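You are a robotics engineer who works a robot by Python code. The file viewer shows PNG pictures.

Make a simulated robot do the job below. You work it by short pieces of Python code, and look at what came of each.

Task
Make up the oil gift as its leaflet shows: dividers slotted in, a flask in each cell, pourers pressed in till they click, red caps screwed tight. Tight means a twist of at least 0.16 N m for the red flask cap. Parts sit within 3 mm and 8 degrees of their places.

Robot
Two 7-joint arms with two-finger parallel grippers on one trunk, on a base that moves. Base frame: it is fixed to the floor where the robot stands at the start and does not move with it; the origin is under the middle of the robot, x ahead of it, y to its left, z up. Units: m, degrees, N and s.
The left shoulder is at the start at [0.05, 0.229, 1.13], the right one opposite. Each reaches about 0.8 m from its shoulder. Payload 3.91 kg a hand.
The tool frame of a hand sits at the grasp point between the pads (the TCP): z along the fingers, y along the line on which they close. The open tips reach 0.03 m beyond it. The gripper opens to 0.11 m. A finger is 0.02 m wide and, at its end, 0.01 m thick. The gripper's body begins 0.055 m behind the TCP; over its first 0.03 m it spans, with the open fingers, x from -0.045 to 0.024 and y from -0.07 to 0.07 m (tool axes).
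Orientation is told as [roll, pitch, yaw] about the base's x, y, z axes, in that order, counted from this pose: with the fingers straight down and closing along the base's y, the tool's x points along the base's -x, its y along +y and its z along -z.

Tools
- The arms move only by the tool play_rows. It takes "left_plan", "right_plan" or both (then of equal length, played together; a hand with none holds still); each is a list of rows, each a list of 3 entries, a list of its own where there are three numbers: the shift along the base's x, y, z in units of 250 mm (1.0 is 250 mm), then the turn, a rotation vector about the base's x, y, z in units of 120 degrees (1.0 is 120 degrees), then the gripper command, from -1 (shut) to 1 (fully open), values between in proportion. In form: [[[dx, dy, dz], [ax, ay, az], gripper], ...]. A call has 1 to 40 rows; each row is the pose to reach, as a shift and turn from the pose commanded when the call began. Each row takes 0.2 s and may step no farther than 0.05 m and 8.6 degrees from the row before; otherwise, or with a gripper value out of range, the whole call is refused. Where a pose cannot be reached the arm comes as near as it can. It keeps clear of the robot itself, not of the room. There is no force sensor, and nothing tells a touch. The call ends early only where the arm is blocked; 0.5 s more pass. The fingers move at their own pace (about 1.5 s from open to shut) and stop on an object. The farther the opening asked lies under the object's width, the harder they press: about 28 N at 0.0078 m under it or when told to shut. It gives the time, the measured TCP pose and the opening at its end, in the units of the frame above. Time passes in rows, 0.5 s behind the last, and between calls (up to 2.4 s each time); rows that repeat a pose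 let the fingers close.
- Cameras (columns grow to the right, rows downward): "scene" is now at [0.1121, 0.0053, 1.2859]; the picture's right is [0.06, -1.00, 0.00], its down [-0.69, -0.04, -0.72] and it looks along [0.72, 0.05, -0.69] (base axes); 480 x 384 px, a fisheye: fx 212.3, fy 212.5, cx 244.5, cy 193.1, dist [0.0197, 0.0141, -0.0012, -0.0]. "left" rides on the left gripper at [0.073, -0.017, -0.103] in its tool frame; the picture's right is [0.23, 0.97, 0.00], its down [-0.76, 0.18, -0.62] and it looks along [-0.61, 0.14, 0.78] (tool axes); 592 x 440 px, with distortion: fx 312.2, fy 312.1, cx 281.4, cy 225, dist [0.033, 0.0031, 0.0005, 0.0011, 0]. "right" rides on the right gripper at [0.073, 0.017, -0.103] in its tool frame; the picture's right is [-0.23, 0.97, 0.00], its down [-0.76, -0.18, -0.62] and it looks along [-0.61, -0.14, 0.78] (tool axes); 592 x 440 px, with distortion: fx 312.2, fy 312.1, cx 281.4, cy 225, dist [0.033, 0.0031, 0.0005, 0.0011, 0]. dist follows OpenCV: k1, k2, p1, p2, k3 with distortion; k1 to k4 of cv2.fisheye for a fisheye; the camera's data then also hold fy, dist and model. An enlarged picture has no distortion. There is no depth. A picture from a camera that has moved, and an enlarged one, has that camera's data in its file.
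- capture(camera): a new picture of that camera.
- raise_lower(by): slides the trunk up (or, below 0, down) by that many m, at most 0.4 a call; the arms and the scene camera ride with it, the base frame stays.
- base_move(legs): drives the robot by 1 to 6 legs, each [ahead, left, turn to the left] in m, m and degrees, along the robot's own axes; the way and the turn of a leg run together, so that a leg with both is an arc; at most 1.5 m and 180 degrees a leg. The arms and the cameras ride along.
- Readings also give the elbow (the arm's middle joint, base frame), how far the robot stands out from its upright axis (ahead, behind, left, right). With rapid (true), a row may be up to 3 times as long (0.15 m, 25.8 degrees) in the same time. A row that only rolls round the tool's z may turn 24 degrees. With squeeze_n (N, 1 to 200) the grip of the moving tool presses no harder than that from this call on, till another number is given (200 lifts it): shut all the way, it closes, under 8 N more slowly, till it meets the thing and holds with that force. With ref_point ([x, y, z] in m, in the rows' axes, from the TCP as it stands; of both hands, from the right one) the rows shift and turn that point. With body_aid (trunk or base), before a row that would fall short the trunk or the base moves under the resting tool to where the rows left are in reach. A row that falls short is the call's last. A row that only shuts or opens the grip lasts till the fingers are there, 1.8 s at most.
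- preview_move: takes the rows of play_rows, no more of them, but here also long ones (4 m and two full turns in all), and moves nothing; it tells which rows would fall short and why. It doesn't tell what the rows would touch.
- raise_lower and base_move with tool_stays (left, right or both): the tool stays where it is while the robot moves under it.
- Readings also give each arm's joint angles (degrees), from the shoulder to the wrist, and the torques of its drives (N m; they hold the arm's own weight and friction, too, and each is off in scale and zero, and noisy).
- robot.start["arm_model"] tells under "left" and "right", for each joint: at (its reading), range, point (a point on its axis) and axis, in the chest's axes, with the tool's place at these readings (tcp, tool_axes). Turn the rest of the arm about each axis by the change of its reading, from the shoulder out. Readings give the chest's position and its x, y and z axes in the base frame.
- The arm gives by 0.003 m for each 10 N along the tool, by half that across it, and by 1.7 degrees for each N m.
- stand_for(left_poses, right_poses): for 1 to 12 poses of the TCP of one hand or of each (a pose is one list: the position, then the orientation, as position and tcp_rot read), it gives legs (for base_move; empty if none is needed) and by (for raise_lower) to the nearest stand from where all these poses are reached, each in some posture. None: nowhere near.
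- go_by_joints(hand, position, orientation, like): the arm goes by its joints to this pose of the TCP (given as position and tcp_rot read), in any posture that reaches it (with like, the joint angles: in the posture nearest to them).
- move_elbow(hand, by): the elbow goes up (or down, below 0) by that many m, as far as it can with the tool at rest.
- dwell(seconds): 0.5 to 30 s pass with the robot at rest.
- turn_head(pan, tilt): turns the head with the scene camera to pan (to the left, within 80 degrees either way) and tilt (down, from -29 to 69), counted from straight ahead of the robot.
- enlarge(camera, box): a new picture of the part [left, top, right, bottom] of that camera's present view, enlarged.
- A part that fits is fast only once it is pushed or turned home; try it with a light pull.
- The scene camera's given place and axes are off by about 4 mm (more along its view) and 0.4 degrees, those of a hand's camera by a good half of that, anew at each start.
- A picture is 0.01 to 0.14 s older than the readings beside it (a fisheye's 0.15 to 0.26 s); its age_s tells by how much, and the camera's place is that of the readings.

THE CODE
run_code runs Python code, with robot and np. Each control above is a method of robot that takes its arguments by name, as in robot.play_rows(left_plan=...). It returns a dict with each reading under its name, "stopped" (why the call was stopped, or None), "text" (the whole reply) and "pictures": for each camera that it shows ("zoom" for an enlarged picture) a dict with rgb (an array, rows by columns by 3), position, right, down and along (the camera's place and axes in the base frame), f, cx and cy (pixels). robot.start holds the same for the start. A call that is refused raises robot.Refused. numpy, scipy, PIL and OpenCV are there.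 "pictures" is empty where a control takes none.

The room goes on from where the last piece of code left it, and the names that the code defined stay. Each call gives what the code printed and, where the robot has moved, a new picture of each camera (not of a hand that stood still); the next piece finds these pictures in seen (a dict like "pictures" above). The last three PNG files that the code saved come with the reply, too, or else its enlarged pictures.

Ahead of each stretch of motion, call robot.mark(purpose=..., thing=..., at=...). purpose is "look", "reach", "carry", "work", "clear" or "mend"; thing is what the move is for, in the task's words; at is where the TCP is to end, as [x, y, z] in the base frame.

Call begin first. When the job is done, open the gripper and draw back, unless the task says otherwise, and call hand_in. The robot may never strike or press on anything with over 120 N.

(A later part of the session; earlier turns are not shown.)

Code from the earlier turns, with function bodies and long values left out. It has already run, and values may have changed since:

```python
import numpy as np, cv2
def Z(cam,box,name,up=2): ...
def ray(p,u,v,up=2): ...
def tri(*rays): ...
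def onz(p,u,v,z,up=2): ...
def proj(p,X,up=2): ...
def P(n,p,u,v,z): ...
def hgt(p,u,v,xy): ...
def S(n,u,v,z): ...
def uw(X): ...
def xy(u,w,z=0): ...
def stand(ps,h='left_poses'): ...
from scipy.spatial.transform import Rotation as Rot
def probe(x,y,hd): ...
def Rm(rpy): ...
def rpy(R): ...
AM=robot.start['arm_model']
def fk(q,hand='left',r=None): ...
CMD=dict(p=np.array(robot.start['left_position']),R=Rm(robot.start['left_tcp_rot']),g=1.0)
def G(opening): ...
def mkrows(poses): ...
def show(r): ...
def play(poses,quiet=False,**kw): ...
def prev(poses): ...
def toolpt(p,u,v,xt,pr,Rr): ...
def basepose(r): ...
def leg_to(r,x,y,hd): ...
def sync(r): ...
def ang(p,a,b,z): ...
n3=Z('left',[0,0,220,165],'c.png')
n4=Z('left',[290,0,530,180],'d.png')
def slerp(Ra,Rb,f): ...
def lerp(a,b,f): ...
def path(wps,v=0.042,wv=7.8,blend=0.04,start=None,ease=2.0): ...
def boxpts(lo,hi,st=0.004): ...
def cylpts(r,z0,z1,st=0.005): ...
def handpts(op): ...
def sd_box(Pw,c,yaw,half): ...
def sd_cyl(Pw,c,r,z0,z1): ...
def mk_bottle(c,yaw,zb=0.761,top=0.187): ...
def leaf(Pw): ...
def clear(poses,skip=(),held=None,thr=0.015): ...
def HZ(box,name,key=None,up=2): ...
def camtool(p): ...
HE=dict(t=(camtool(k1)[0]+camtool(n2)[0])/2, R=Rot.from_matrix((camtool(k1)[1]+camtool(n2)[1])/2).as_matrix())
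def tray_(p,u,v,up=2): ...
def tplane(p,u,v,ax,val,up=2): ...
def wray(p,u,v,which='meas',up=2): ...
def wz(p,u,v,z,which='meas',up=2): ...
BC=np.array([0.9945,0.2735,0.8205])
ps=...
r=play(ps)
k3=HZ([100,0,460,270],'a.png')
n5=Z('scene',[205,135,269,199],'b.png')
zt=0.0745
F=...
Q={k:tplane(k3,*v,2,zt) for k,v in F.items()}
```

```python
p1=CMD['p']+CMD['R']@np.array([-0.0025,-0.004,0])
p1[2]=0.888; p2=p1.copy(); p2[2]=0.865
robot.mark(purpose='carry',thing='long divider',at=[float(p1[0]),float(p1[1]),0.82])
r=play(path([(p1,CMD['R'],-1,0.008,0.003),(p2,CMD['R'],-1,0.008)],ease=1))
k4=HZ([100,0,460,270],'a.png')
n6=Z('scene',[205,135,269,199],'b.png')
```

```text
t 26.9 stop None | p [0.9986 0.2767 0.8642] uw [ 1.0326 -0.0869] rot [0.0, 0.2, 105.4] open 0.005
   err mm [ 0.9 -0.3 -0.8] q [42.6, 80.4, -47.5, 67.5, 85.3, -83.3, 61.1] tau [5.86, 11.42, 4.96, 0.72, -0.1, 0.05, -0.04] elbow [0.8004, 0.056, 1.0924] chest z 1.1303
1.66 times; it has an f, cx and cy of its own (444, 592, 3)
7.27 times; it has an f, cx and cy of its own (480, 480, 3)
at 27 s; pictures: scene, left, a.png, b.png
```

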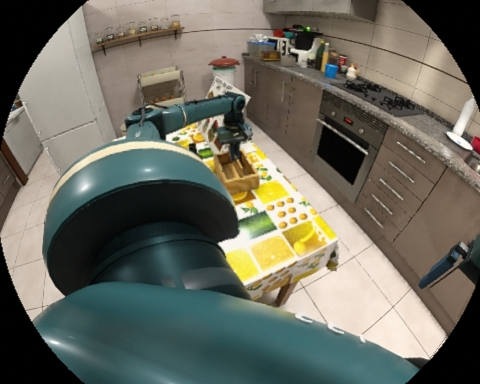

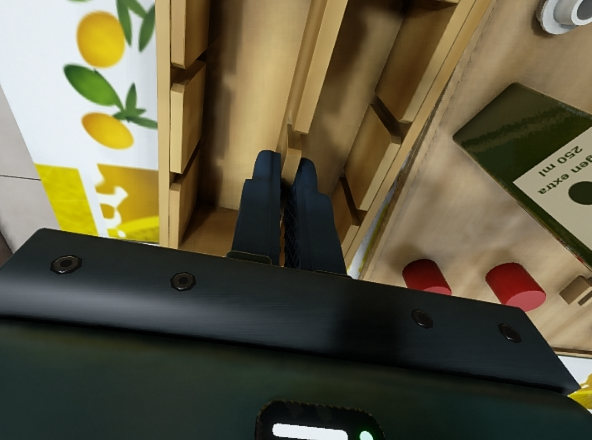

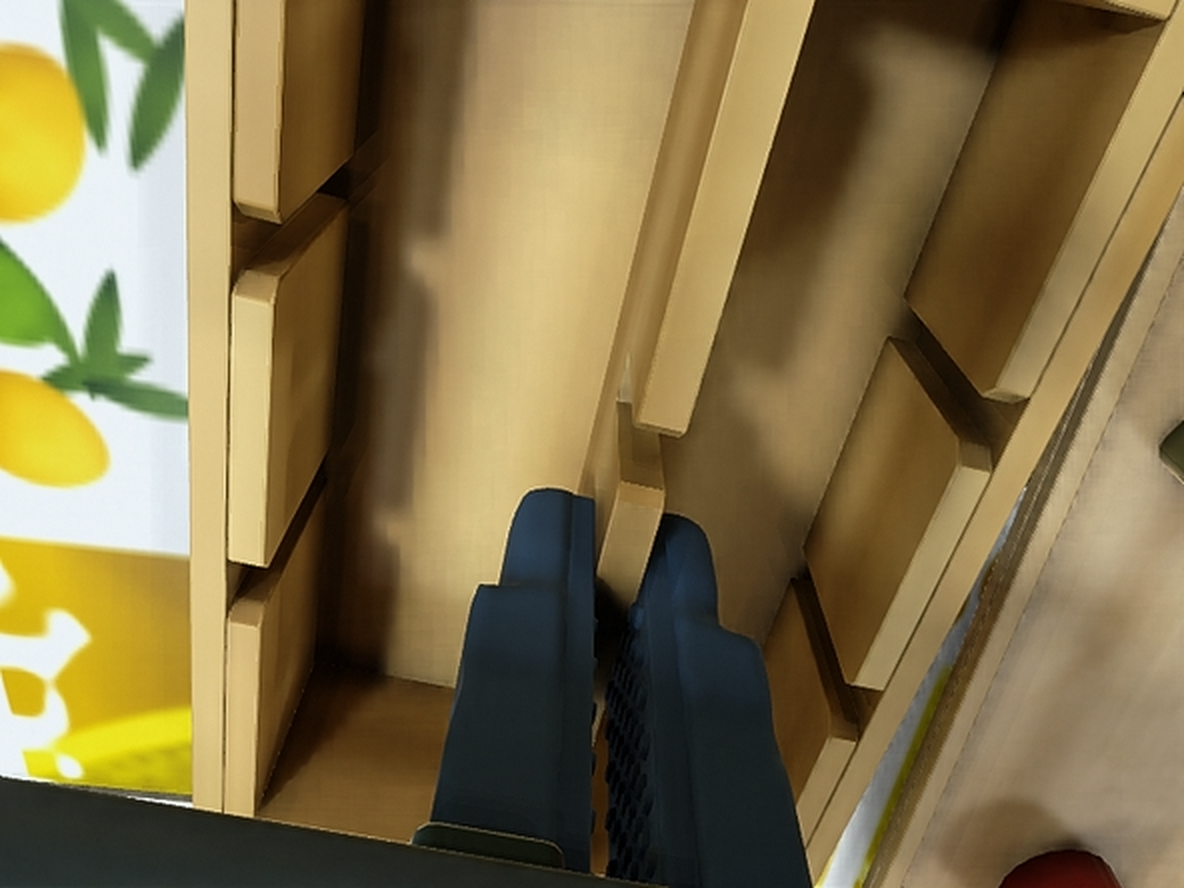

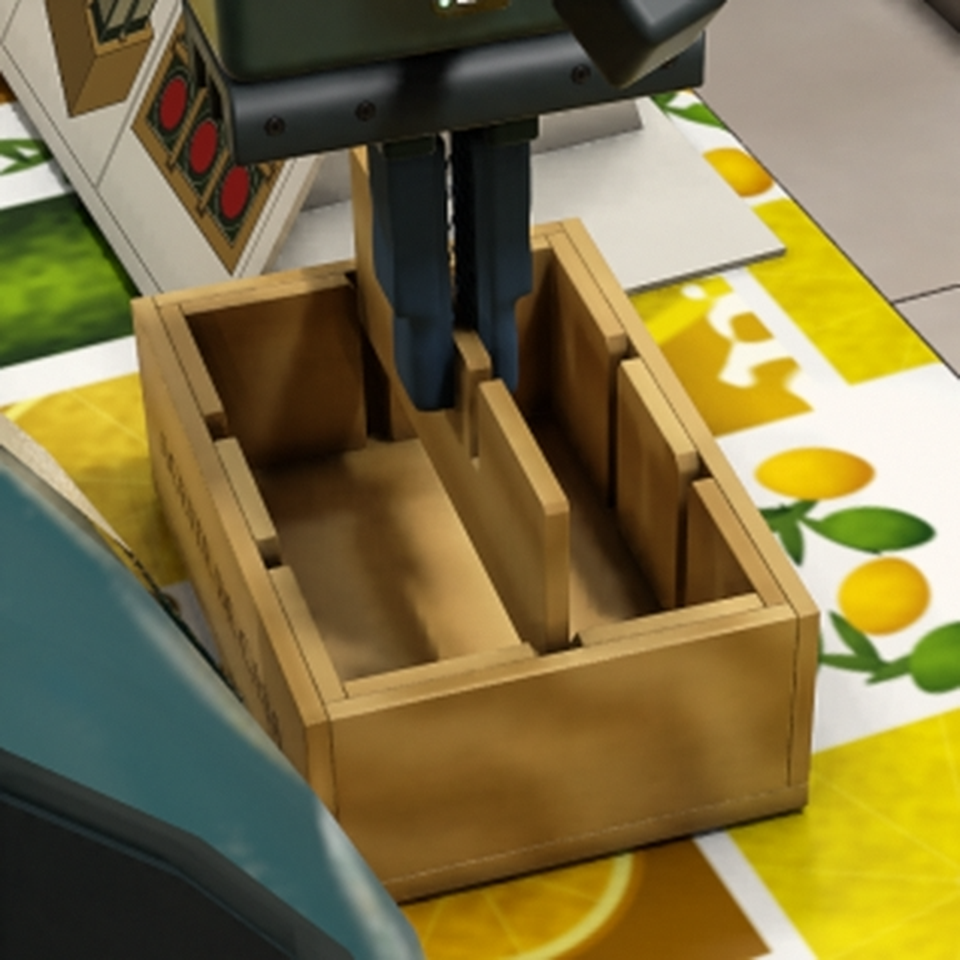

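```python
p2=CMD['p'].copy(); p2[2]=0.8175
robot.mark(purpose='work',thing='long divider',at=[float(v) for v in p2])
r=play(path([(p2,CMD['R'],-1,0.012)],ease=2))
k5=HZ([100,0,460,270],'a.png')
n7=Z('scene',[205,135,269,199],'b.png')
```

```text
t 28.4 stop None | p [0.9994 0.2781 0.8263] uw [ 1.0338 -0.0859] rot [-0.1, 0.1, 105.5] open 0.005
   err mm [1.7 1.1 8.8] q [39.4, 77.5, -48.5, 64.2, 85.1, -78.4, 60.0] tau [1.65, 5.85, 1.42, -0.04, -0.05, 0.65, -0.09] elbow [0.8078, 0.0549, 1.0748] chest z 1.1316
1.66 times; it has an f, cx and cy of its own (444, 592, 3)
7.27 times; it has an f, cx and cy of its own (480, 480, 3)
at 28 s; pictures: scene, left, a.png, b.png
```

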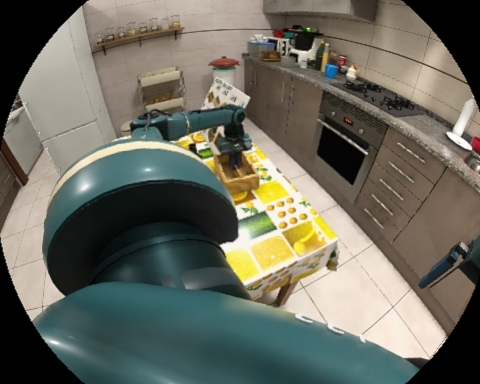

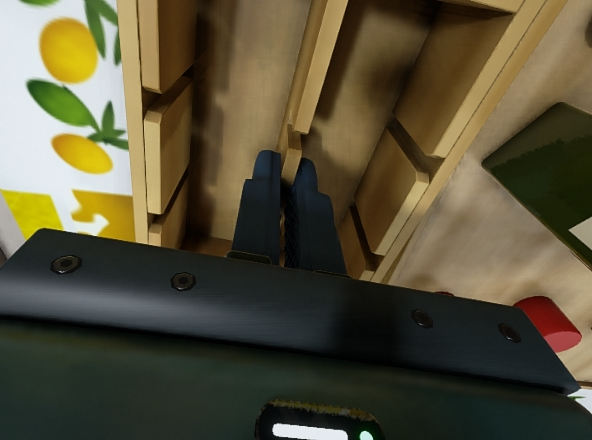

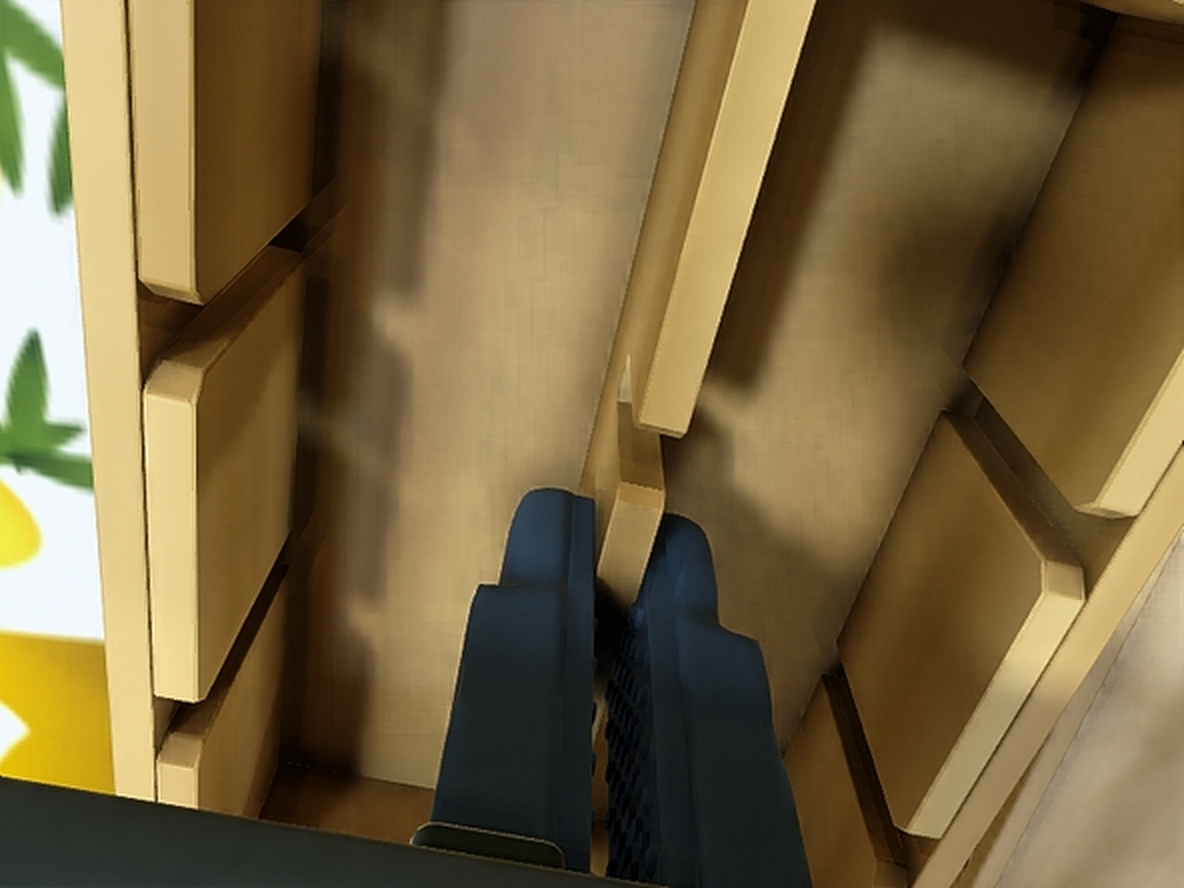

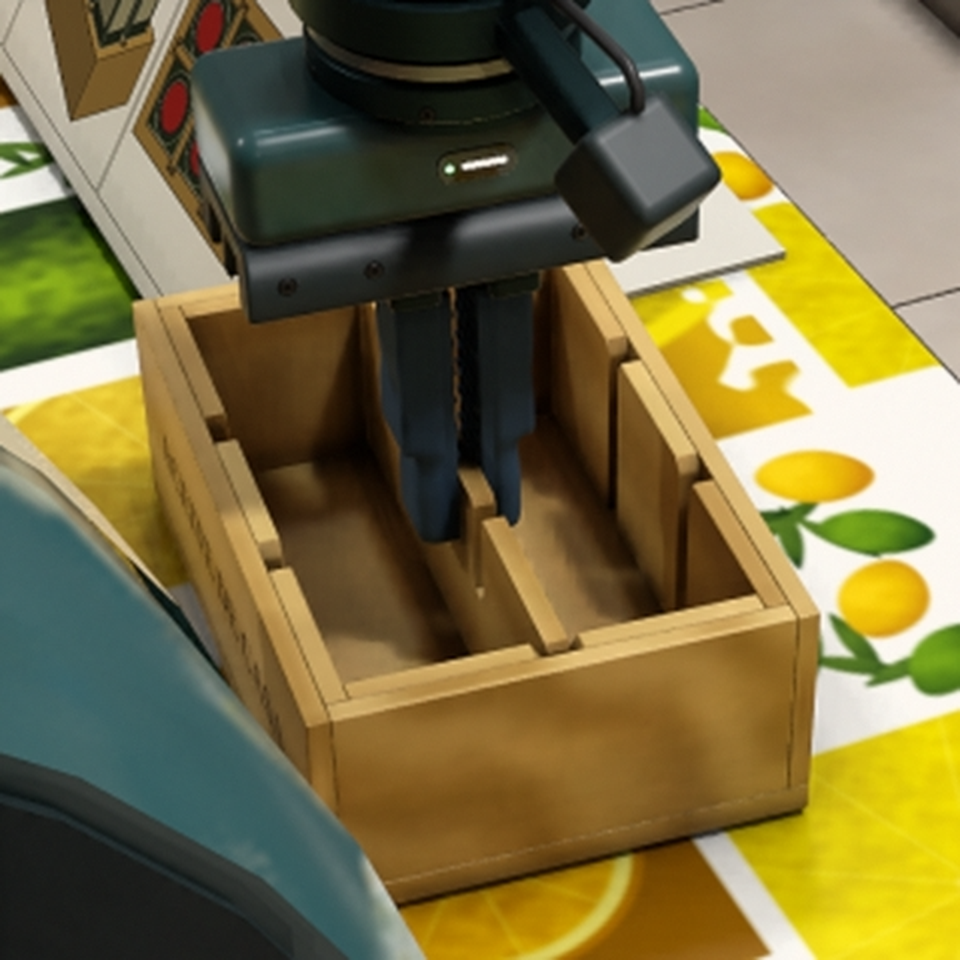

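```python
def jac(q,r):
    m=AM['left']; R=np.eye(3); t=np.zeros(3); J=[]; C=np.array(r['chest axes']).T
    Pt=fk(q)[0]
    for i in range(7):
        p=np.array(m['point'][i]);a=np.array(m['axis'][i]);a=a/np.linalg.norm(a)
        pw=R@p+t; aw=R@a; J.append(np.concatenate([C@np.cross(aw,Pt-pw),C@aw]))
        Ri=Rot.from_rotvec(a*np.radians(q[i]-m['at'][i])).as_matrix(); t=R@(p-Ri@p)+t; R=R@Ri
    return np.array(J).T
def force(r,tau0):
    J=jac(r['left_joint angles'],r); d=np.array(r['left_joint torques'])-np.array(tau0)
    w=np.array([1,1,1,1,3,3,3.]); return np.linalg.lstsq(J[:3].T*w[:,None],d*w,rcond=None)[0].round(1)
print('force by arm',force(r,[5.86,11.42,4.96,0.72,-0.1,0.05,-0.04]))
c=robot.capture(camera='left'); print(c['text'])
def width_depth(p,L,Rr_,wd):
    l=np.mean([tplane(p,*q,2,0.05)[1] for q in L]); rr=np.mean([tplane(p,*q,2,0.05)[1] for q in Rr_])
    s=wd/(rr-l); z=(0.05-HE['t'][2])*s+HE['t'][2]; return z,HE['t'][1]+((l+rr)/2-HE['t'][1])*s
for wd in (0.1015,0.103):
    print('k5 floor',width_depth(k5,[(322,10),(303,255),(288,550),(280,760)],[(1112,25),(965,365),(945,412),(840,645)],wd),'rim',width_depth(k5,[(194,0),(194,290),(196,402),(198,700)],[(1183,352),(1109,508),(1042,593),(908,830)],wd))
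    print('k4 floor',width_depth(k4,[(364,10),(346,200),(326,470),(313,665)],[(1015,10),(907,298),(889,338),(805,552)],wd),'rim',width_depth(k4,[(280,0),(275,205),(273,303),(265,565)],[(1162,15),(1001,393),(958,465),(855,686)],wd))
```

```text
force by arm [  2.4   2.3 -15.9]
taken
k5 floor (np.float64(0.05992620773622878), np.float64(0.00022406693244502937)) rim (np.float64(0.006696453211936279), np.float64(0.0001406679587056918))
k4 floor (np.float64(0.0966098149739816), np.float64(-0.0005536377809251189)) rim (np.float64(0.04391434411903289), np.float64(-0.0006926114688578545))
k5 floor (np.float64(0.06234887408581344), np.float64(0.0004882354396277544)) rim (np.float64(0.008332472942935334), np.float64(0.0004036039687395597))
k4 floor (np.float64(0.09957460359801576), np.float64(-0.0003009624468463881)) rim (np.float64(0.04610038194225505), np.float64(-0.00044198993312295765))
at 28 s; pictures: none, as the robot has not moved
```

```python
RIM=0.8185; FLOOR=0.7648
BC=np.array([0.9990,0.2774,RIM]); BY=105.45
BL_=np.array([np.cos(np.radians(BY)),np.sin(np.radians(BY)),0]); BS_=np.array([BL_[1],-BL_[0],0])
a=wz(n4,293,632,0.8135);b=wz(n4,429,69,0.8135);print(a,b,np.linalg.norm(a-b),np.degrees(np.arctan2(*(a-b)[1::-1])))
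S1=(a+b)/2; E1=(a-b)/np.linalg.norm(a-b)
g1p=S1-0.027*E1; print(g1p,uw(g1p))
p0=CMD['p'].copy()
Rs=Rm([0,0,-68.8])
ps=[(p0+[0,0,0.006],CMD['R'],G(0.026))]*2
ps+=path([(np.array([p0[0],p0[1],0.875]),CMD['R'],G(0.026),None,0.02),(np.array([p0[0],p0[1],1.02]),Rm([0,0,70]),G(0.03),None,0.06),(np.array([g1p[0],g1p[1],1.02]),Rm([0,0,-45]),G(0.03),None,0.05),(np.array([g1p[0],g1p[1],0.93]),Rs,G(0.03),None,0.02),(np.array([g1p[0],g1p[1],0.872]),Rs,G(0.03))],start=ps[-1],wv=8.3)
full=ps+path([(np.array([g1p[0],g1p[1],0.825]),Rs,G(0.022))],start=ps[-1])
clear(full,thr=0.025);prev(full)
```

```text
[0.7036 0.1857 0.8135] [0.7438 0.0814 0.8135] 0.11171744785683496 111.05989543430223
[0.7334 0.1084 0.8135] [ 0.7254 -0.1528]
rows 31 clearance {('hous', 'b3'): (0.0158, 31), ('back', 'b6'): (0.0207, 31)}
every row is in reach
at 28 s; pictures: scene
```

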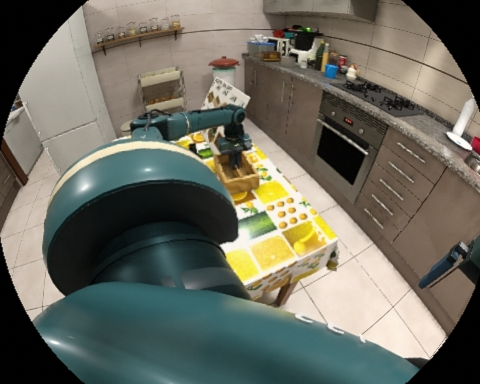

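```python
def fl(p): return [float(v) for v in p]
robot.mark(purpose='clear',thing='long divider',at=fl([p0[0],p0[1],0.9]))
r=play([(p0+[0,0,0.006],CMD['R'],G(0.026))]*2+path([(np.array([p0[0],p0[1],0.90]),CMD['R'],G(0.028))],start=(p0+[0,0,0.006],CMD['R'],G(0.026))))
k6=HZ([100,0,460,270],'c.png')
ps=path([(np.array([p0[0],p0[1],1.02]),Rm([0,0,70]),G(0.03),None,0.06),(np.array([g1p[0],g1p[1],1.02]),Rm([0,0,-45]),G(0.03),None,0.05),(np.array([g1p[0],g1p[1],0.93]),Rs,G(0.03),None,0.02),(np.array([g1p[0],g1p[1],0.872]),Rs,G(0.03))],wv=8.3)
robot.mark(purpose='reach',thing='short divider',at=fl([g1p[0],g1p[1],0.825]))
r=play(ps)
k7=HZ([150,0,450,225],'a.png')
n8=Z('scene',[205,135,269,199],'b.png')
```

```text
t 30.2 stop None | p [0.9996 0.277  0.9011] uw [ 1.0336 -0.087 ] rot [-0.3, 0.0, 105.1] open 0.028
   err mm [1.9 0.  1.1] q [44.9, 81.8, -44.5, 69.5, 84.4, -88.3, 61.4] tau [5.83, 9.6, 5.11, 0.61, 0.08, -0.03, -0.12] elbow [0.7916, 0.0537, 1.1004] chest z 1.1317
1.66 times; it has an f, cx and cy of its own (444, 592, 3)
t 35.6 stop None | p [0.7339 0.108  0.8713] uw [ 0.7258 -0.1533] rot [-0.1, 0.0, -68.8] open 0.0301
   err mm [ 0.5 -0.4 -0.7] q [81.2, 137.4, -102.3, 108.7, 90.4, -70.7, -127.3] tau [-4.99, 2.11, 5.21, 0.43, -0.04, 0.03, -0.03] elbow [0.6064, -0.1433, 1.1614] chest z 1.1315
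1.99 times; it has an f, cx and cy of its own (444, 592, 3)
7.27 times; it has an f, cx and cy of its own (480, 480, 3)
at 36 s; pictures: scene, left, c.png, a.png, b.png
```

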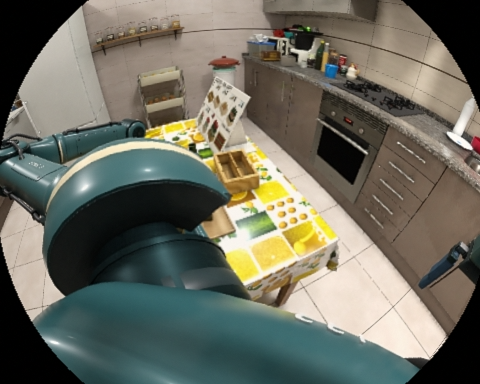

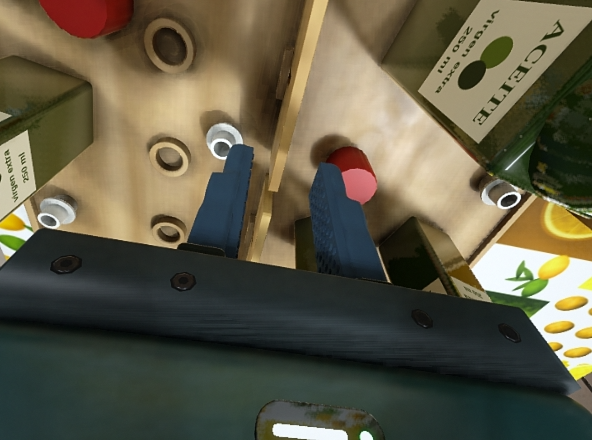

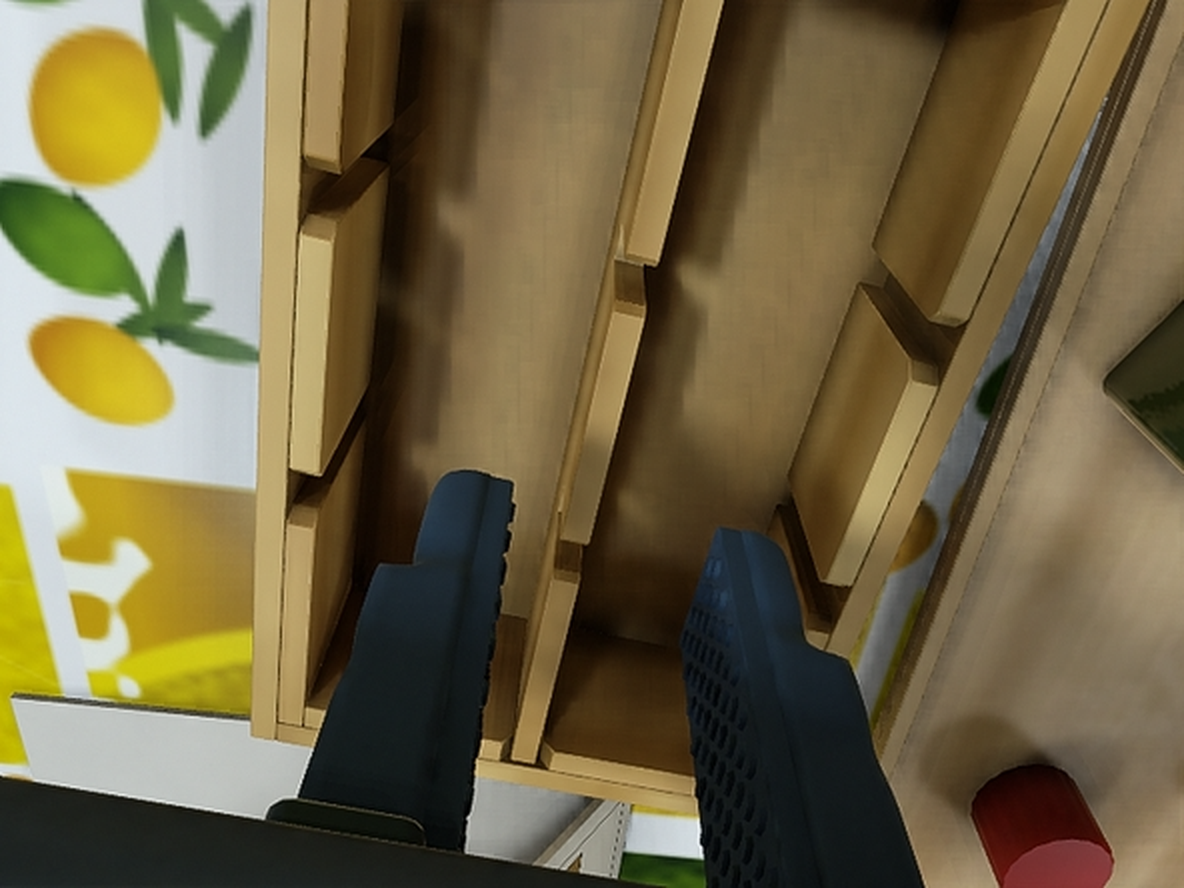

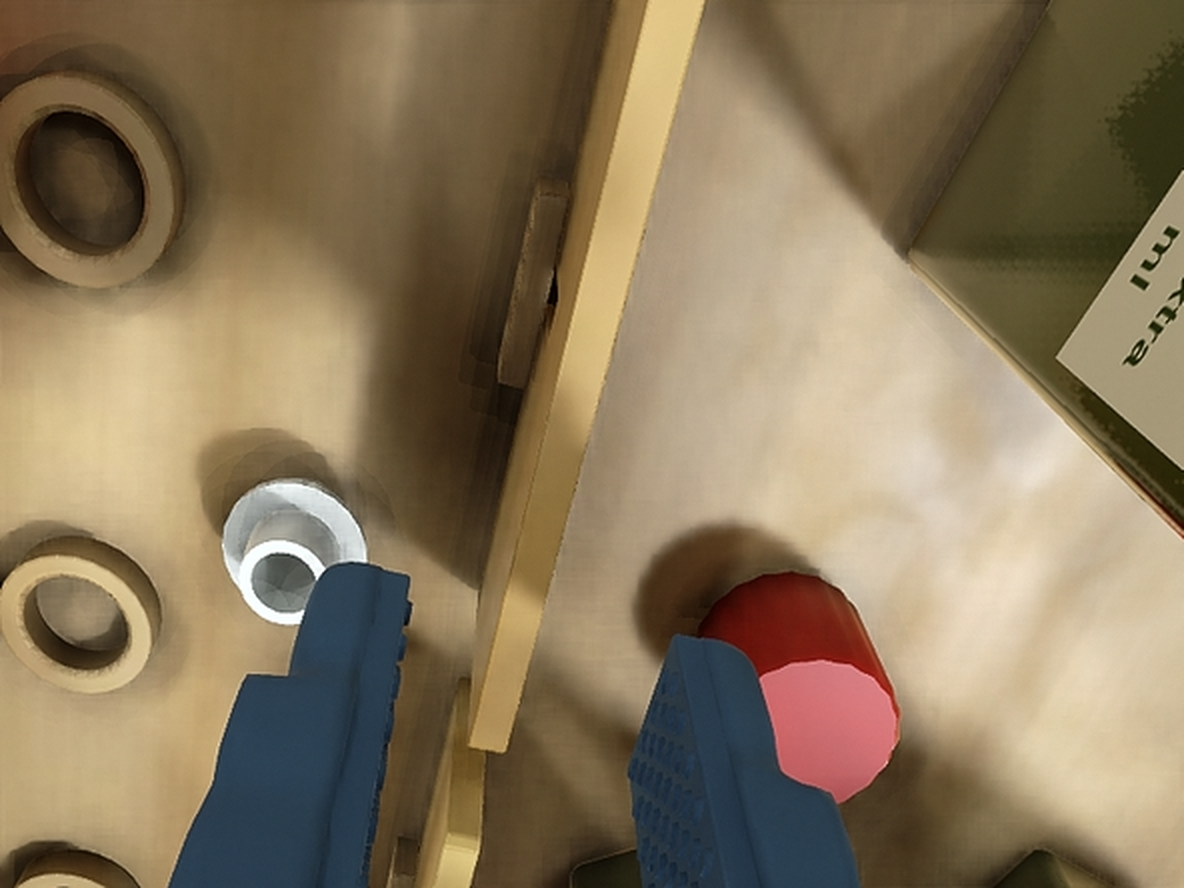

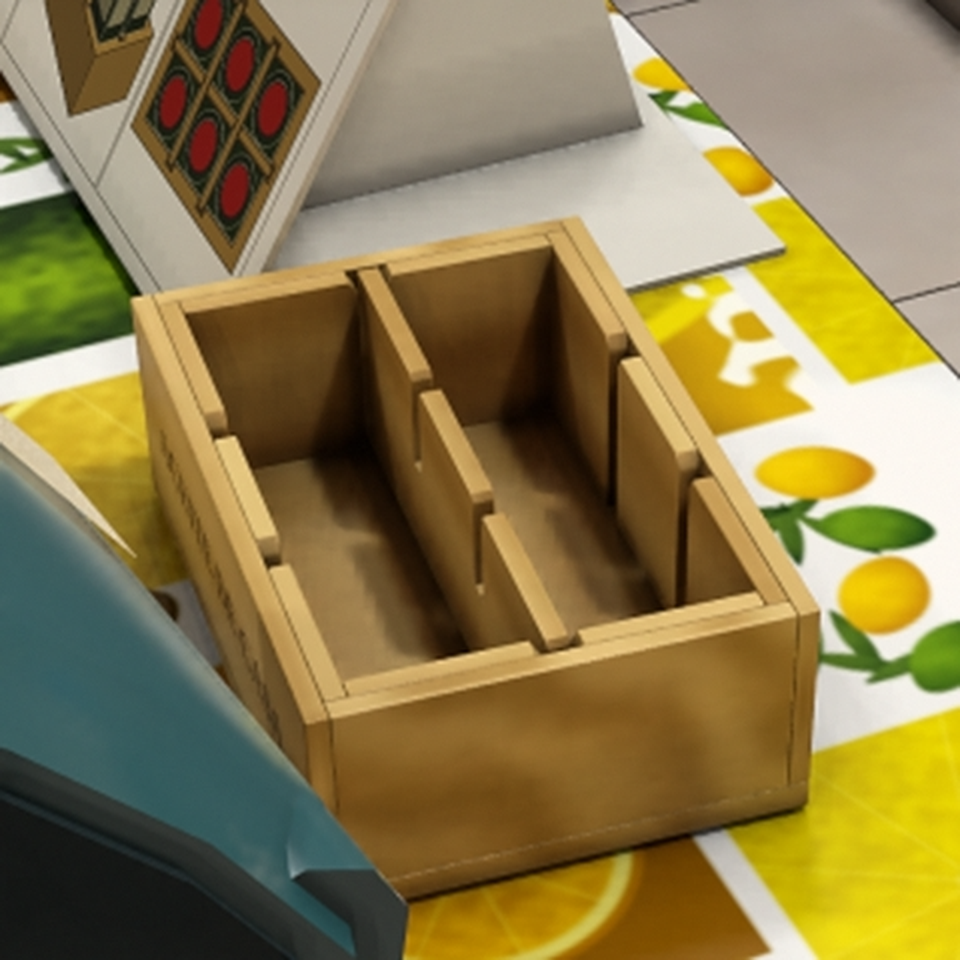

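```python
X,res=tri(wray(n4,429,69),wray(k7,488,751));print('S1 end',X,res)
X,res=tri(wray(n4,560,110),wray(k7,282,581));print('pc',X,res)
X,res=tri(wray(n4,623,352),wray(k7,85,178));print('ring',X,res)
for zt in (0.056,0.058):
    A=tplane(k7,676,0,2,zt);B=tplane(k7,488,751,2,zt);print(A,B,np.degrees(np.arctan2(A[1]-B[1],A[0]-B[0])),'S2 end',tplane(k7,459,851,2,zt), 'thick',tplane(k7,705,0,2,zt)[1]-tplane(k7,647,0,2,zt)[1])
print('holder',tplane(k7,552,198,2,0.098),tplane(k7,511,386,2,0.098))
print('k6 slots',[tplane(k6,*q,2,0.9011-RIM) for q in ((642,262),(628,313),(574,541),(566,579),(524,762),(324,167),(317,231),(306,473),(301,522),(955,320),(921,384),(836,584),(816,637))])
```

```text
S1 end [0.7443 0.0818 0.8143] [0.4 0.4]
pc [0.7079 0.0741 0.7851] [0.6 0.6]
ring [0.6554 0.1049 0.7656] [0.8 0.8]
[0.068  0.0001 0.056 ] [-0.0273  0.0006  0.056 ] -0.2721319543166983 S2 end [-0.0469  0.      0.056 ] thick 0.005931515657019803
[0.0679 0.0003 0.058 ] [-0.0286  0.0008  0.058 ] -0.2721319543166995 S2 end [-0.0484  0.0002  0.058 ] thick 0.006005656104885541
holder [ 0.0404 -0.0056  0.098 ] [ 0.0134 -0.0055  0.098 ]
k6 slots [array([0.0293, 0.0001, 0.0826]), array([ 0.0208, -0.0002,  0.0826]), array([-0.0242,  0.0001,  0.0826]), array([-0.0331,  0.0003,  0.0826]), array([-0.083 ,  0.001 ,  0.0826]), array([ 0.0315, -0.053 ,  0.0826]), array([ 0.0217, -0.0535,  0.0826]), array([-0.0218, -0.0528,  0.0826]), array([-0.0325, -0.0532,  0.0826]), array([0.0326, 0.0554, 0.0826]), array([0.0208, 0.0543, 0.0826]), array([-0.0215,  0.0546,  0.0826]), array([-0.0347,  0.0552,  0.0826])]
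at 36 s; pictures: none, as the robot has not moved
```

```python
tg=CMD['p']+CMD['R']@np.array([0,0.0007,0]); tg[2]=0.8245
Rg=Rot.from_euler('z',0.2,degrees=True).as_matrix()@CMD['R']
robot.mark(purpose='reach',thing='short divider',at=fl(tg))
r=play(path([(tg,Rg,G(0.022))],v=0.025)+[(tg,Rg,-1.0)])
k8=HZ([150,0,450,225],'c.png')
BC=np.array([0.9990,0.2778,RIM])
T1=BC+0.027*BL_+0.0275*BS_
held=boxpts([-.028,-.0025,.009],[.083,.0025,.063])
Rb=Rm([0,0,BY-90]); p0=CMD['p'].copy()
ps=path([(p0+[0,0,0.025],CMD['R'],-1,0.025,0),(np.array([p0[0],p0[1],0.96]),CMD['R'],-1,None,0.02),(np.array([p0[0],p0[1],1.05]),Rm([0,0,-55]),-1,None,0.04),(np.array([T1[0],T1[1],1.05]),Rm([0,0,10]),-1,None,0.06),(np.array([T1[0],T1[1],0.895]),Rb,-1)])
clear(ps,held=held,thr=0.025);prev(ps)
```

```text
t 37.4 stop None | p [0.7362 0.107  0.8257] uw [ 0.7276 -0.1551] rot [-0.4, -0.1, -68.3] open 0.0049
   err mm [ 2.2 -1.6  1.2] q [84.4, 134.5, -111.5, 106.4, 86.3, -64.8, -125.1] tau [-4.57, -0.63, 5.73, 1.36, 0.25, 0.34, -0.07] elbow [0.6058, -0.1273, 1.1452] chest z 1.1331
1.99 times; it has an f, cx and cy of its own (444, 592, 3)
rows 20 clearance {('hous', 'b3'): (0.0155, 2), ('back', 'b6'): (0.0204, 1)}
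every row is in reach
at 37 s; pictures: scene, left, c.png
```

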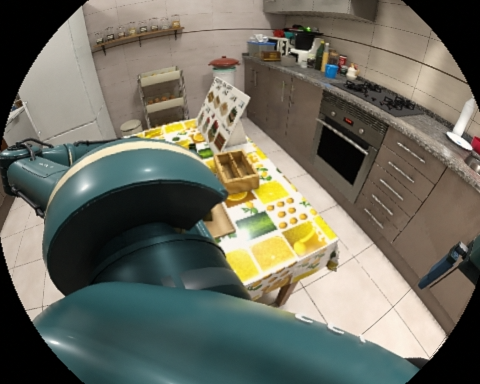

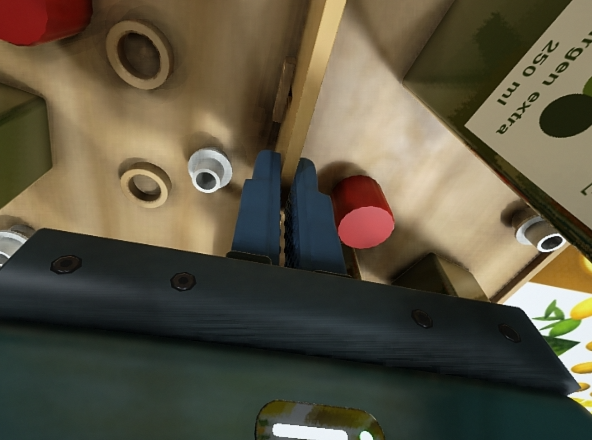

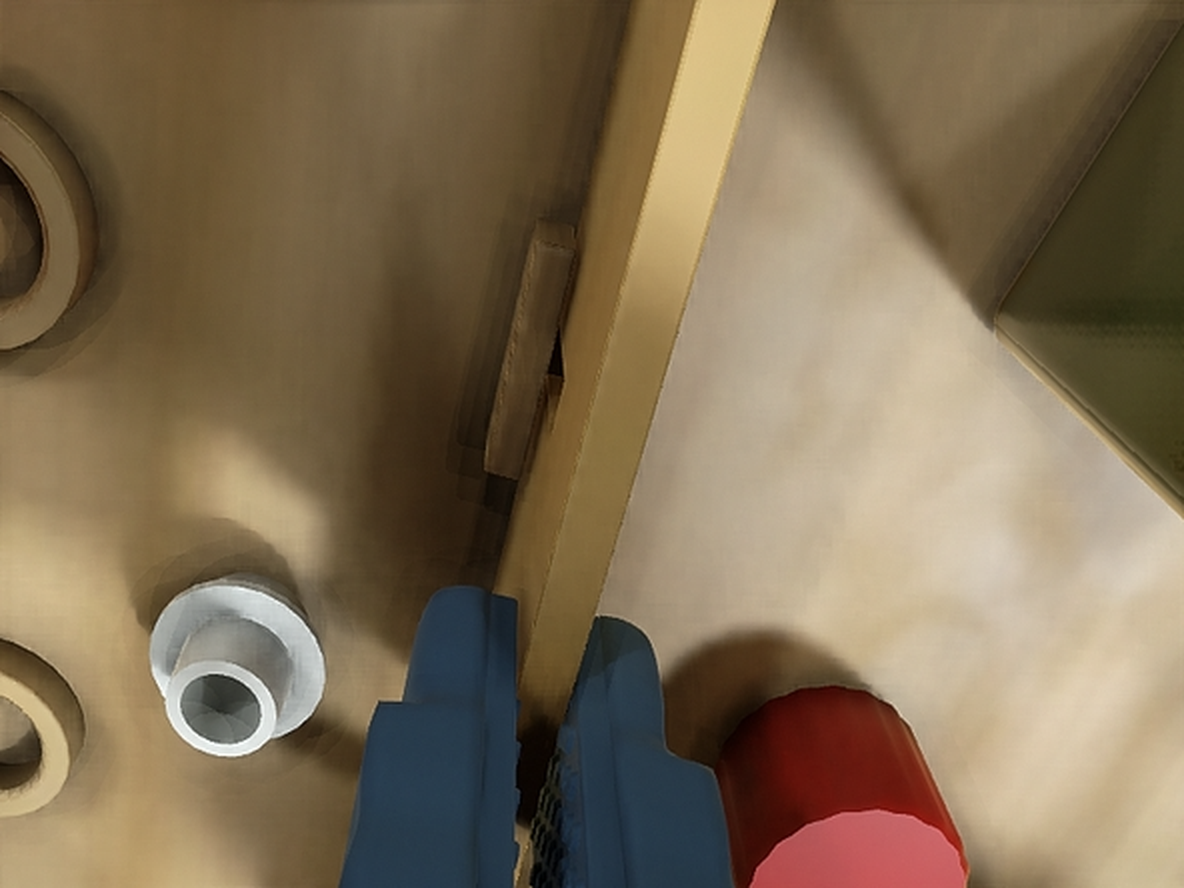

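```python
LOG=[]
def show(r):
    p=np.array(r['left_position']); LOG.append((r,CMD['p'].copy(),CMD['R'].copy()))
    print('t',r['time'],'stop',r['stopped'],'| p',p,'uw',uw(p),'rot',r['left_tcp_rot'],'open',r['left_opening'])
    print('   err mm',((p-CMD['p'])*1000).round(1),'q',r['left_joint angles'],'tau',r['left_joint torques'],'elbow',r['left_elbow'],'chest',r['chest position'],r['chest axes'][0],r['trunk travel left (down, up)'])
print(r['chest position'],r['chest axes'],r['robot x, y, heading'])
robot.mark(purpose='carry',thing='short divider',at=fl([T1[0],T1[1],0.828]))
r=play(ps)
k9=HZ([100,0,460,270],'a.png')
n9=Z('scene',[205,130,269,194],'b.png')
```

```text
[0.9643, -0.4607, 1.1331] [[0.8755, 0.4832, 0.0002], [-0.4832, 0.8755, -0.0001], [-0.0002, 0.0, 1.0]] [0.9671, -0.4606, 28.8]
t 42.0 stop None | p [1.019  0.311  0.8929] uw [ 1.0636 -0.0618] rot [-0.1, 0.1, 15.4] open 0.0049
   err mm [ 0.7 -0.2 -2.1] q [51.7, 69.9, -39.5, 53.4, 71.8, -93.7, -36.2] tau [8.26, 9.26, 4.06, 2.4, 0.04, -0.17, -0.06] elbow [0.85, 0.0658, 1.0693] chest [0.9638, -0.4604, 1.1326] [0.8756, 0.483, 0.0] [-0.351, 0.152]
1.66 times; it has an f, cx and cy of its own (444, 592, 3)
7.23 times; it has an f, cx and cy of its own (480, 480, 3)
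at 42 s; pictures: scene, left, a.png, b.png
```

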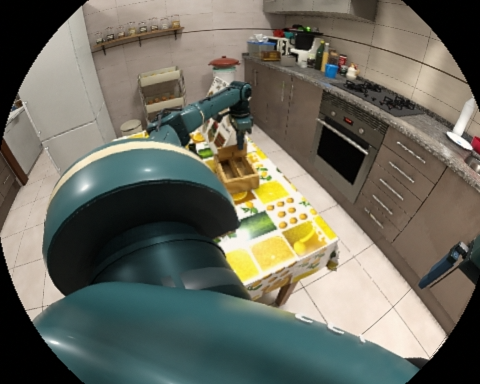

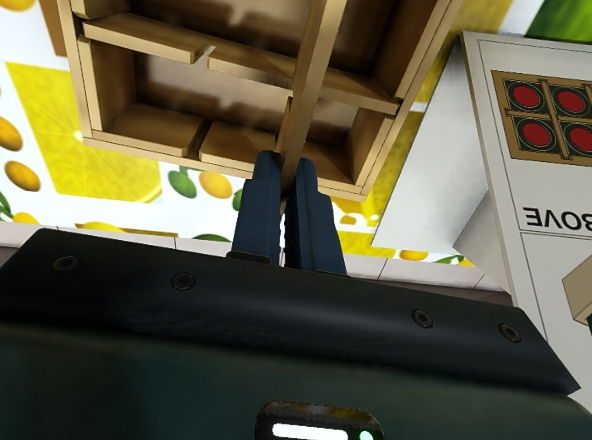

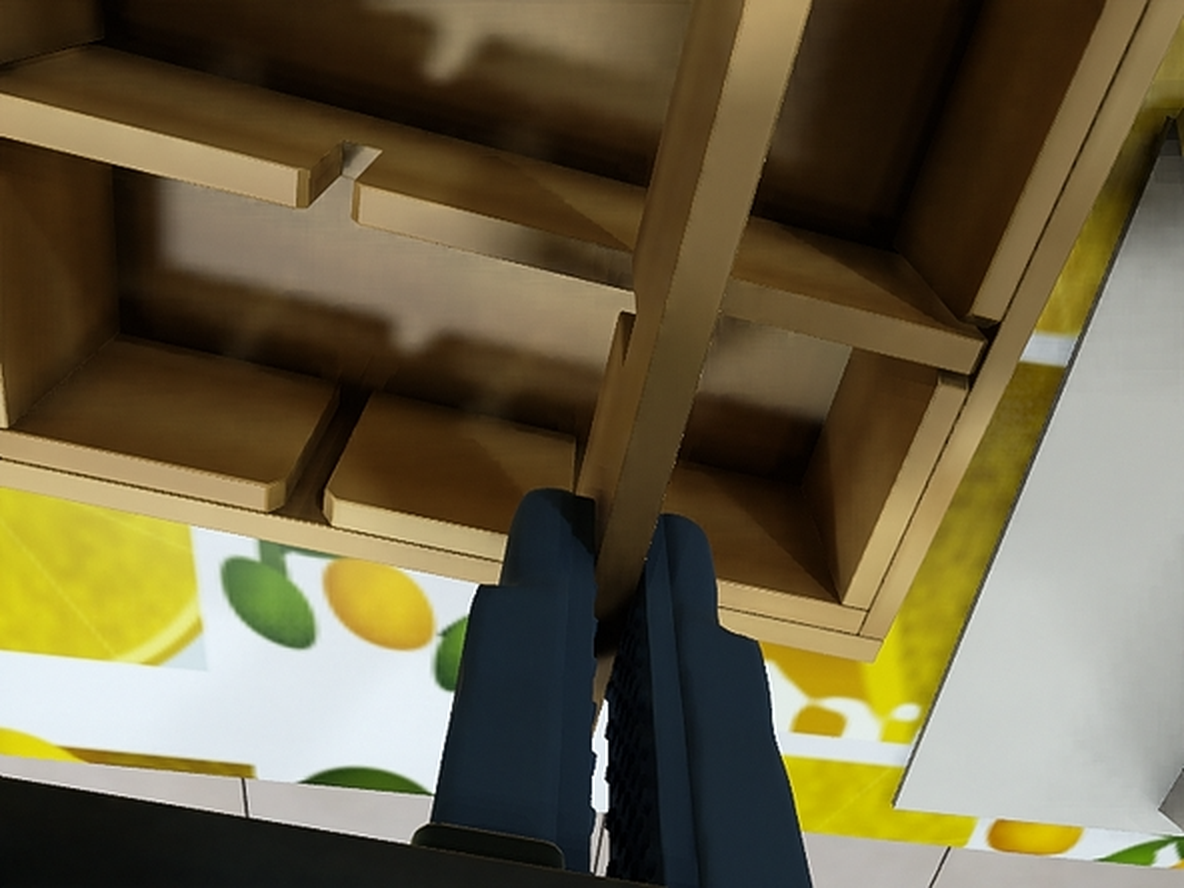

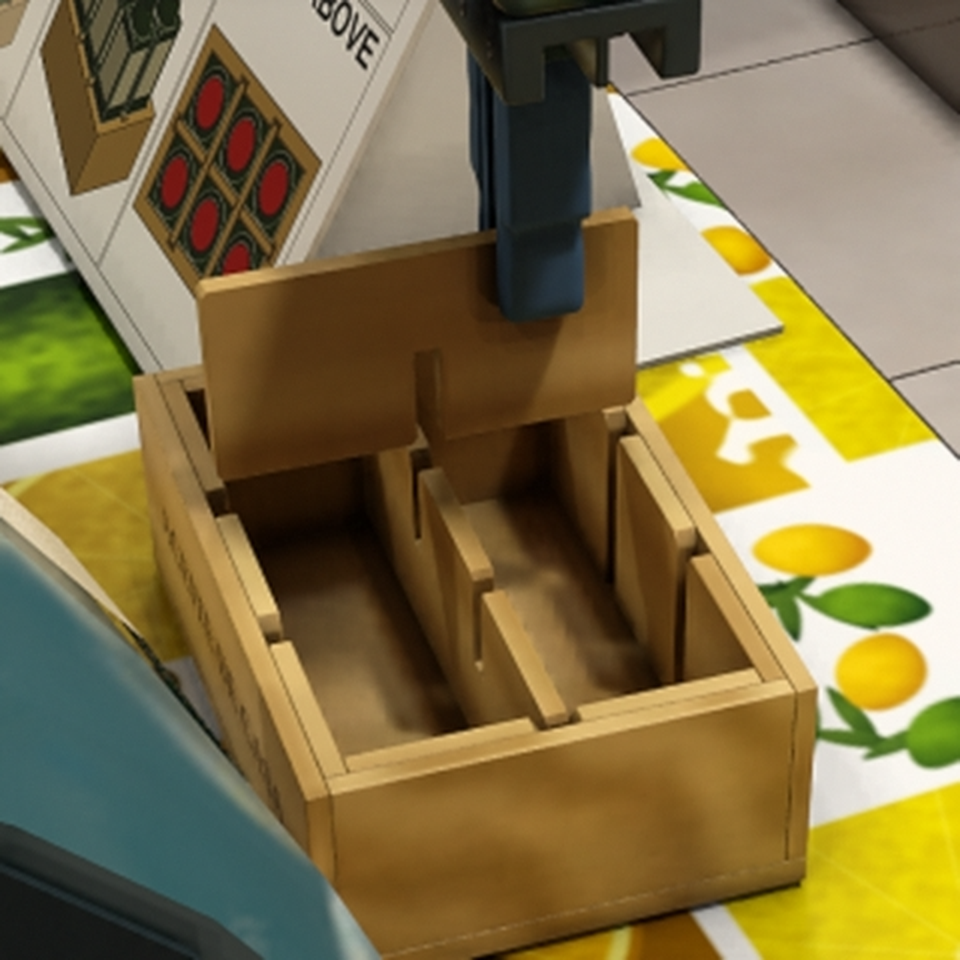

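```python
zt=r['left_position'][2]-RIM
for k,q in dict(ld0=(0,115),ld_sa=(297,187),ld_sb=(360,205),ld_end=(975,355),ga=(266,496),gb=(338,513),seam0=(0,458),seamC=(860,637),seamF=(1147,0),gFa=(985,318),gFb=(950,385)).items(): print(k,tplane(k9,*q,2,zt))
for q in ((634,290),(620,313),(634,315)): print('slot',tplane(k9,*q,2,0.0635))
for q in ((741,0),(812,0),(600,560),(660,520)): print('top',tplane(k9,*q,2,0.011))
# scene: divider's plane
def onplane(p,u,v,P0,n):
    o,d=ray(p,u,v); return o+d*((P0-o)@n)/(d@n)
def bx(X): X=np.array(X)-BC; return np.array([X@BS_,X@BL_,X[2]+RIM]).round(4)
for k,q in dict(slotc=(424,462),gF=(226,505),gB=(622,422)).items(): print(k,bx(onz(n9,*q,RIM)))
c0=onz(n9,424,462,RIM)-0.0025*BL_
for k,q in dict(tl=(198,293),tr=(638,220),bl=(218,478),br=(636,403),sl=(415,356),sr=(440,352),fl=(500,300),fr=(583,290)).items(): print(k,bx(onplane(n9,*q,c0,BL_)))
```

```text
ld0 [ 0.0293 -0.0988  0.0744]
ld_sa [ 0.0296 -0.0553  0.0744]
ld_sb [ 0.0293 -0.0456  0.0744]
ld_end [0.0298 0.058  0.0744]
ga [-0.0239 -0.0582  0.0744]
gb [-0.0244 -0.045   0.0744]
seam0 [-0.0274 -0.1053  0.0744]
seamC [-0.0279  0.0607  0.0744]
seamF [0.0807 0.0595 0.0744]
gFa [0.0358 0.0569 0.0744]
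gFb [0.0241 0.0561 0.0744]
slot [ 0.0296 -0.0019  0.0635]
slot [ 0.0258 -0.0032  0.0635]
slot [ 0.026  -0.001   0.0635]
top [ 0.0695 -0.0037  0.011 ]
top [0.071  0.0026 0.011 ]
top [ 0.0112 -0.003   0.011 ]
top [0.0181 0.0028 0.011 ]
slotc [-0.0031  0.0309  0.8185]
gF [-0.057   0.0289  0.8185]
gB [0.0523 0.0316 0.8185]
tl [-0.0586  0.0284  0.8824]
tr [0.055  0.0284 0.8809]
bl [-0.0584  0.0284  0.8277]
br [0.055  0.0284 0.826 ]
sl [-0.0048  0.0284  0.8531]
sr [0.0018 0.0284 0.8529]
fl [0.0181 0.0284 0.8649]
fr [0.0403 0.0284 0.8634]
at 42 s; pictures: none, as the robot has not moved
```

```python
p1=CMD['p']+CMD['R']@np.array([0.0012,0.0035,0])
p1[2]=0.891; p2=p1.copy(); p2[2]=0.868
r=play(path([(p1,CMD['R'],-1,0.008,0.003),(p2,CMD['R'],-1,0.008)],ease=1))
k10=HZ([100,0,460,270],'a.png')
n10=Z('scene',[205,130,269,194],'b.png')
```

```text
t 43.3 stop None | p [1.0175 0.3133 0.8675] uw [ 1.063  -0.0592] rot [-0.2, 0.1, 15.5] open 0.0049
   err mm [ 1.3 -0.9 -0.5] q [49.5, 68.7, -39.6, 50.9, 72.1, -90.5, -37.6] tau [8.01, 9.15, 3.8, 1.58, -0.2, -0.24, -0.12] elbow [0.854, 0.0597, 1.064] chest [0.9638, -0.4604, 1.1326] [0.8756, 0.483, -0.0001] [-0.351, 0.152]
1.66 times; it has an f, cx and cy of its own (444, 592, 3)
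7.23 times; it has an f, cx and cy of its own (480, 480, 3)
at 43 s; pictures: scene, left, a.png, b.png
```

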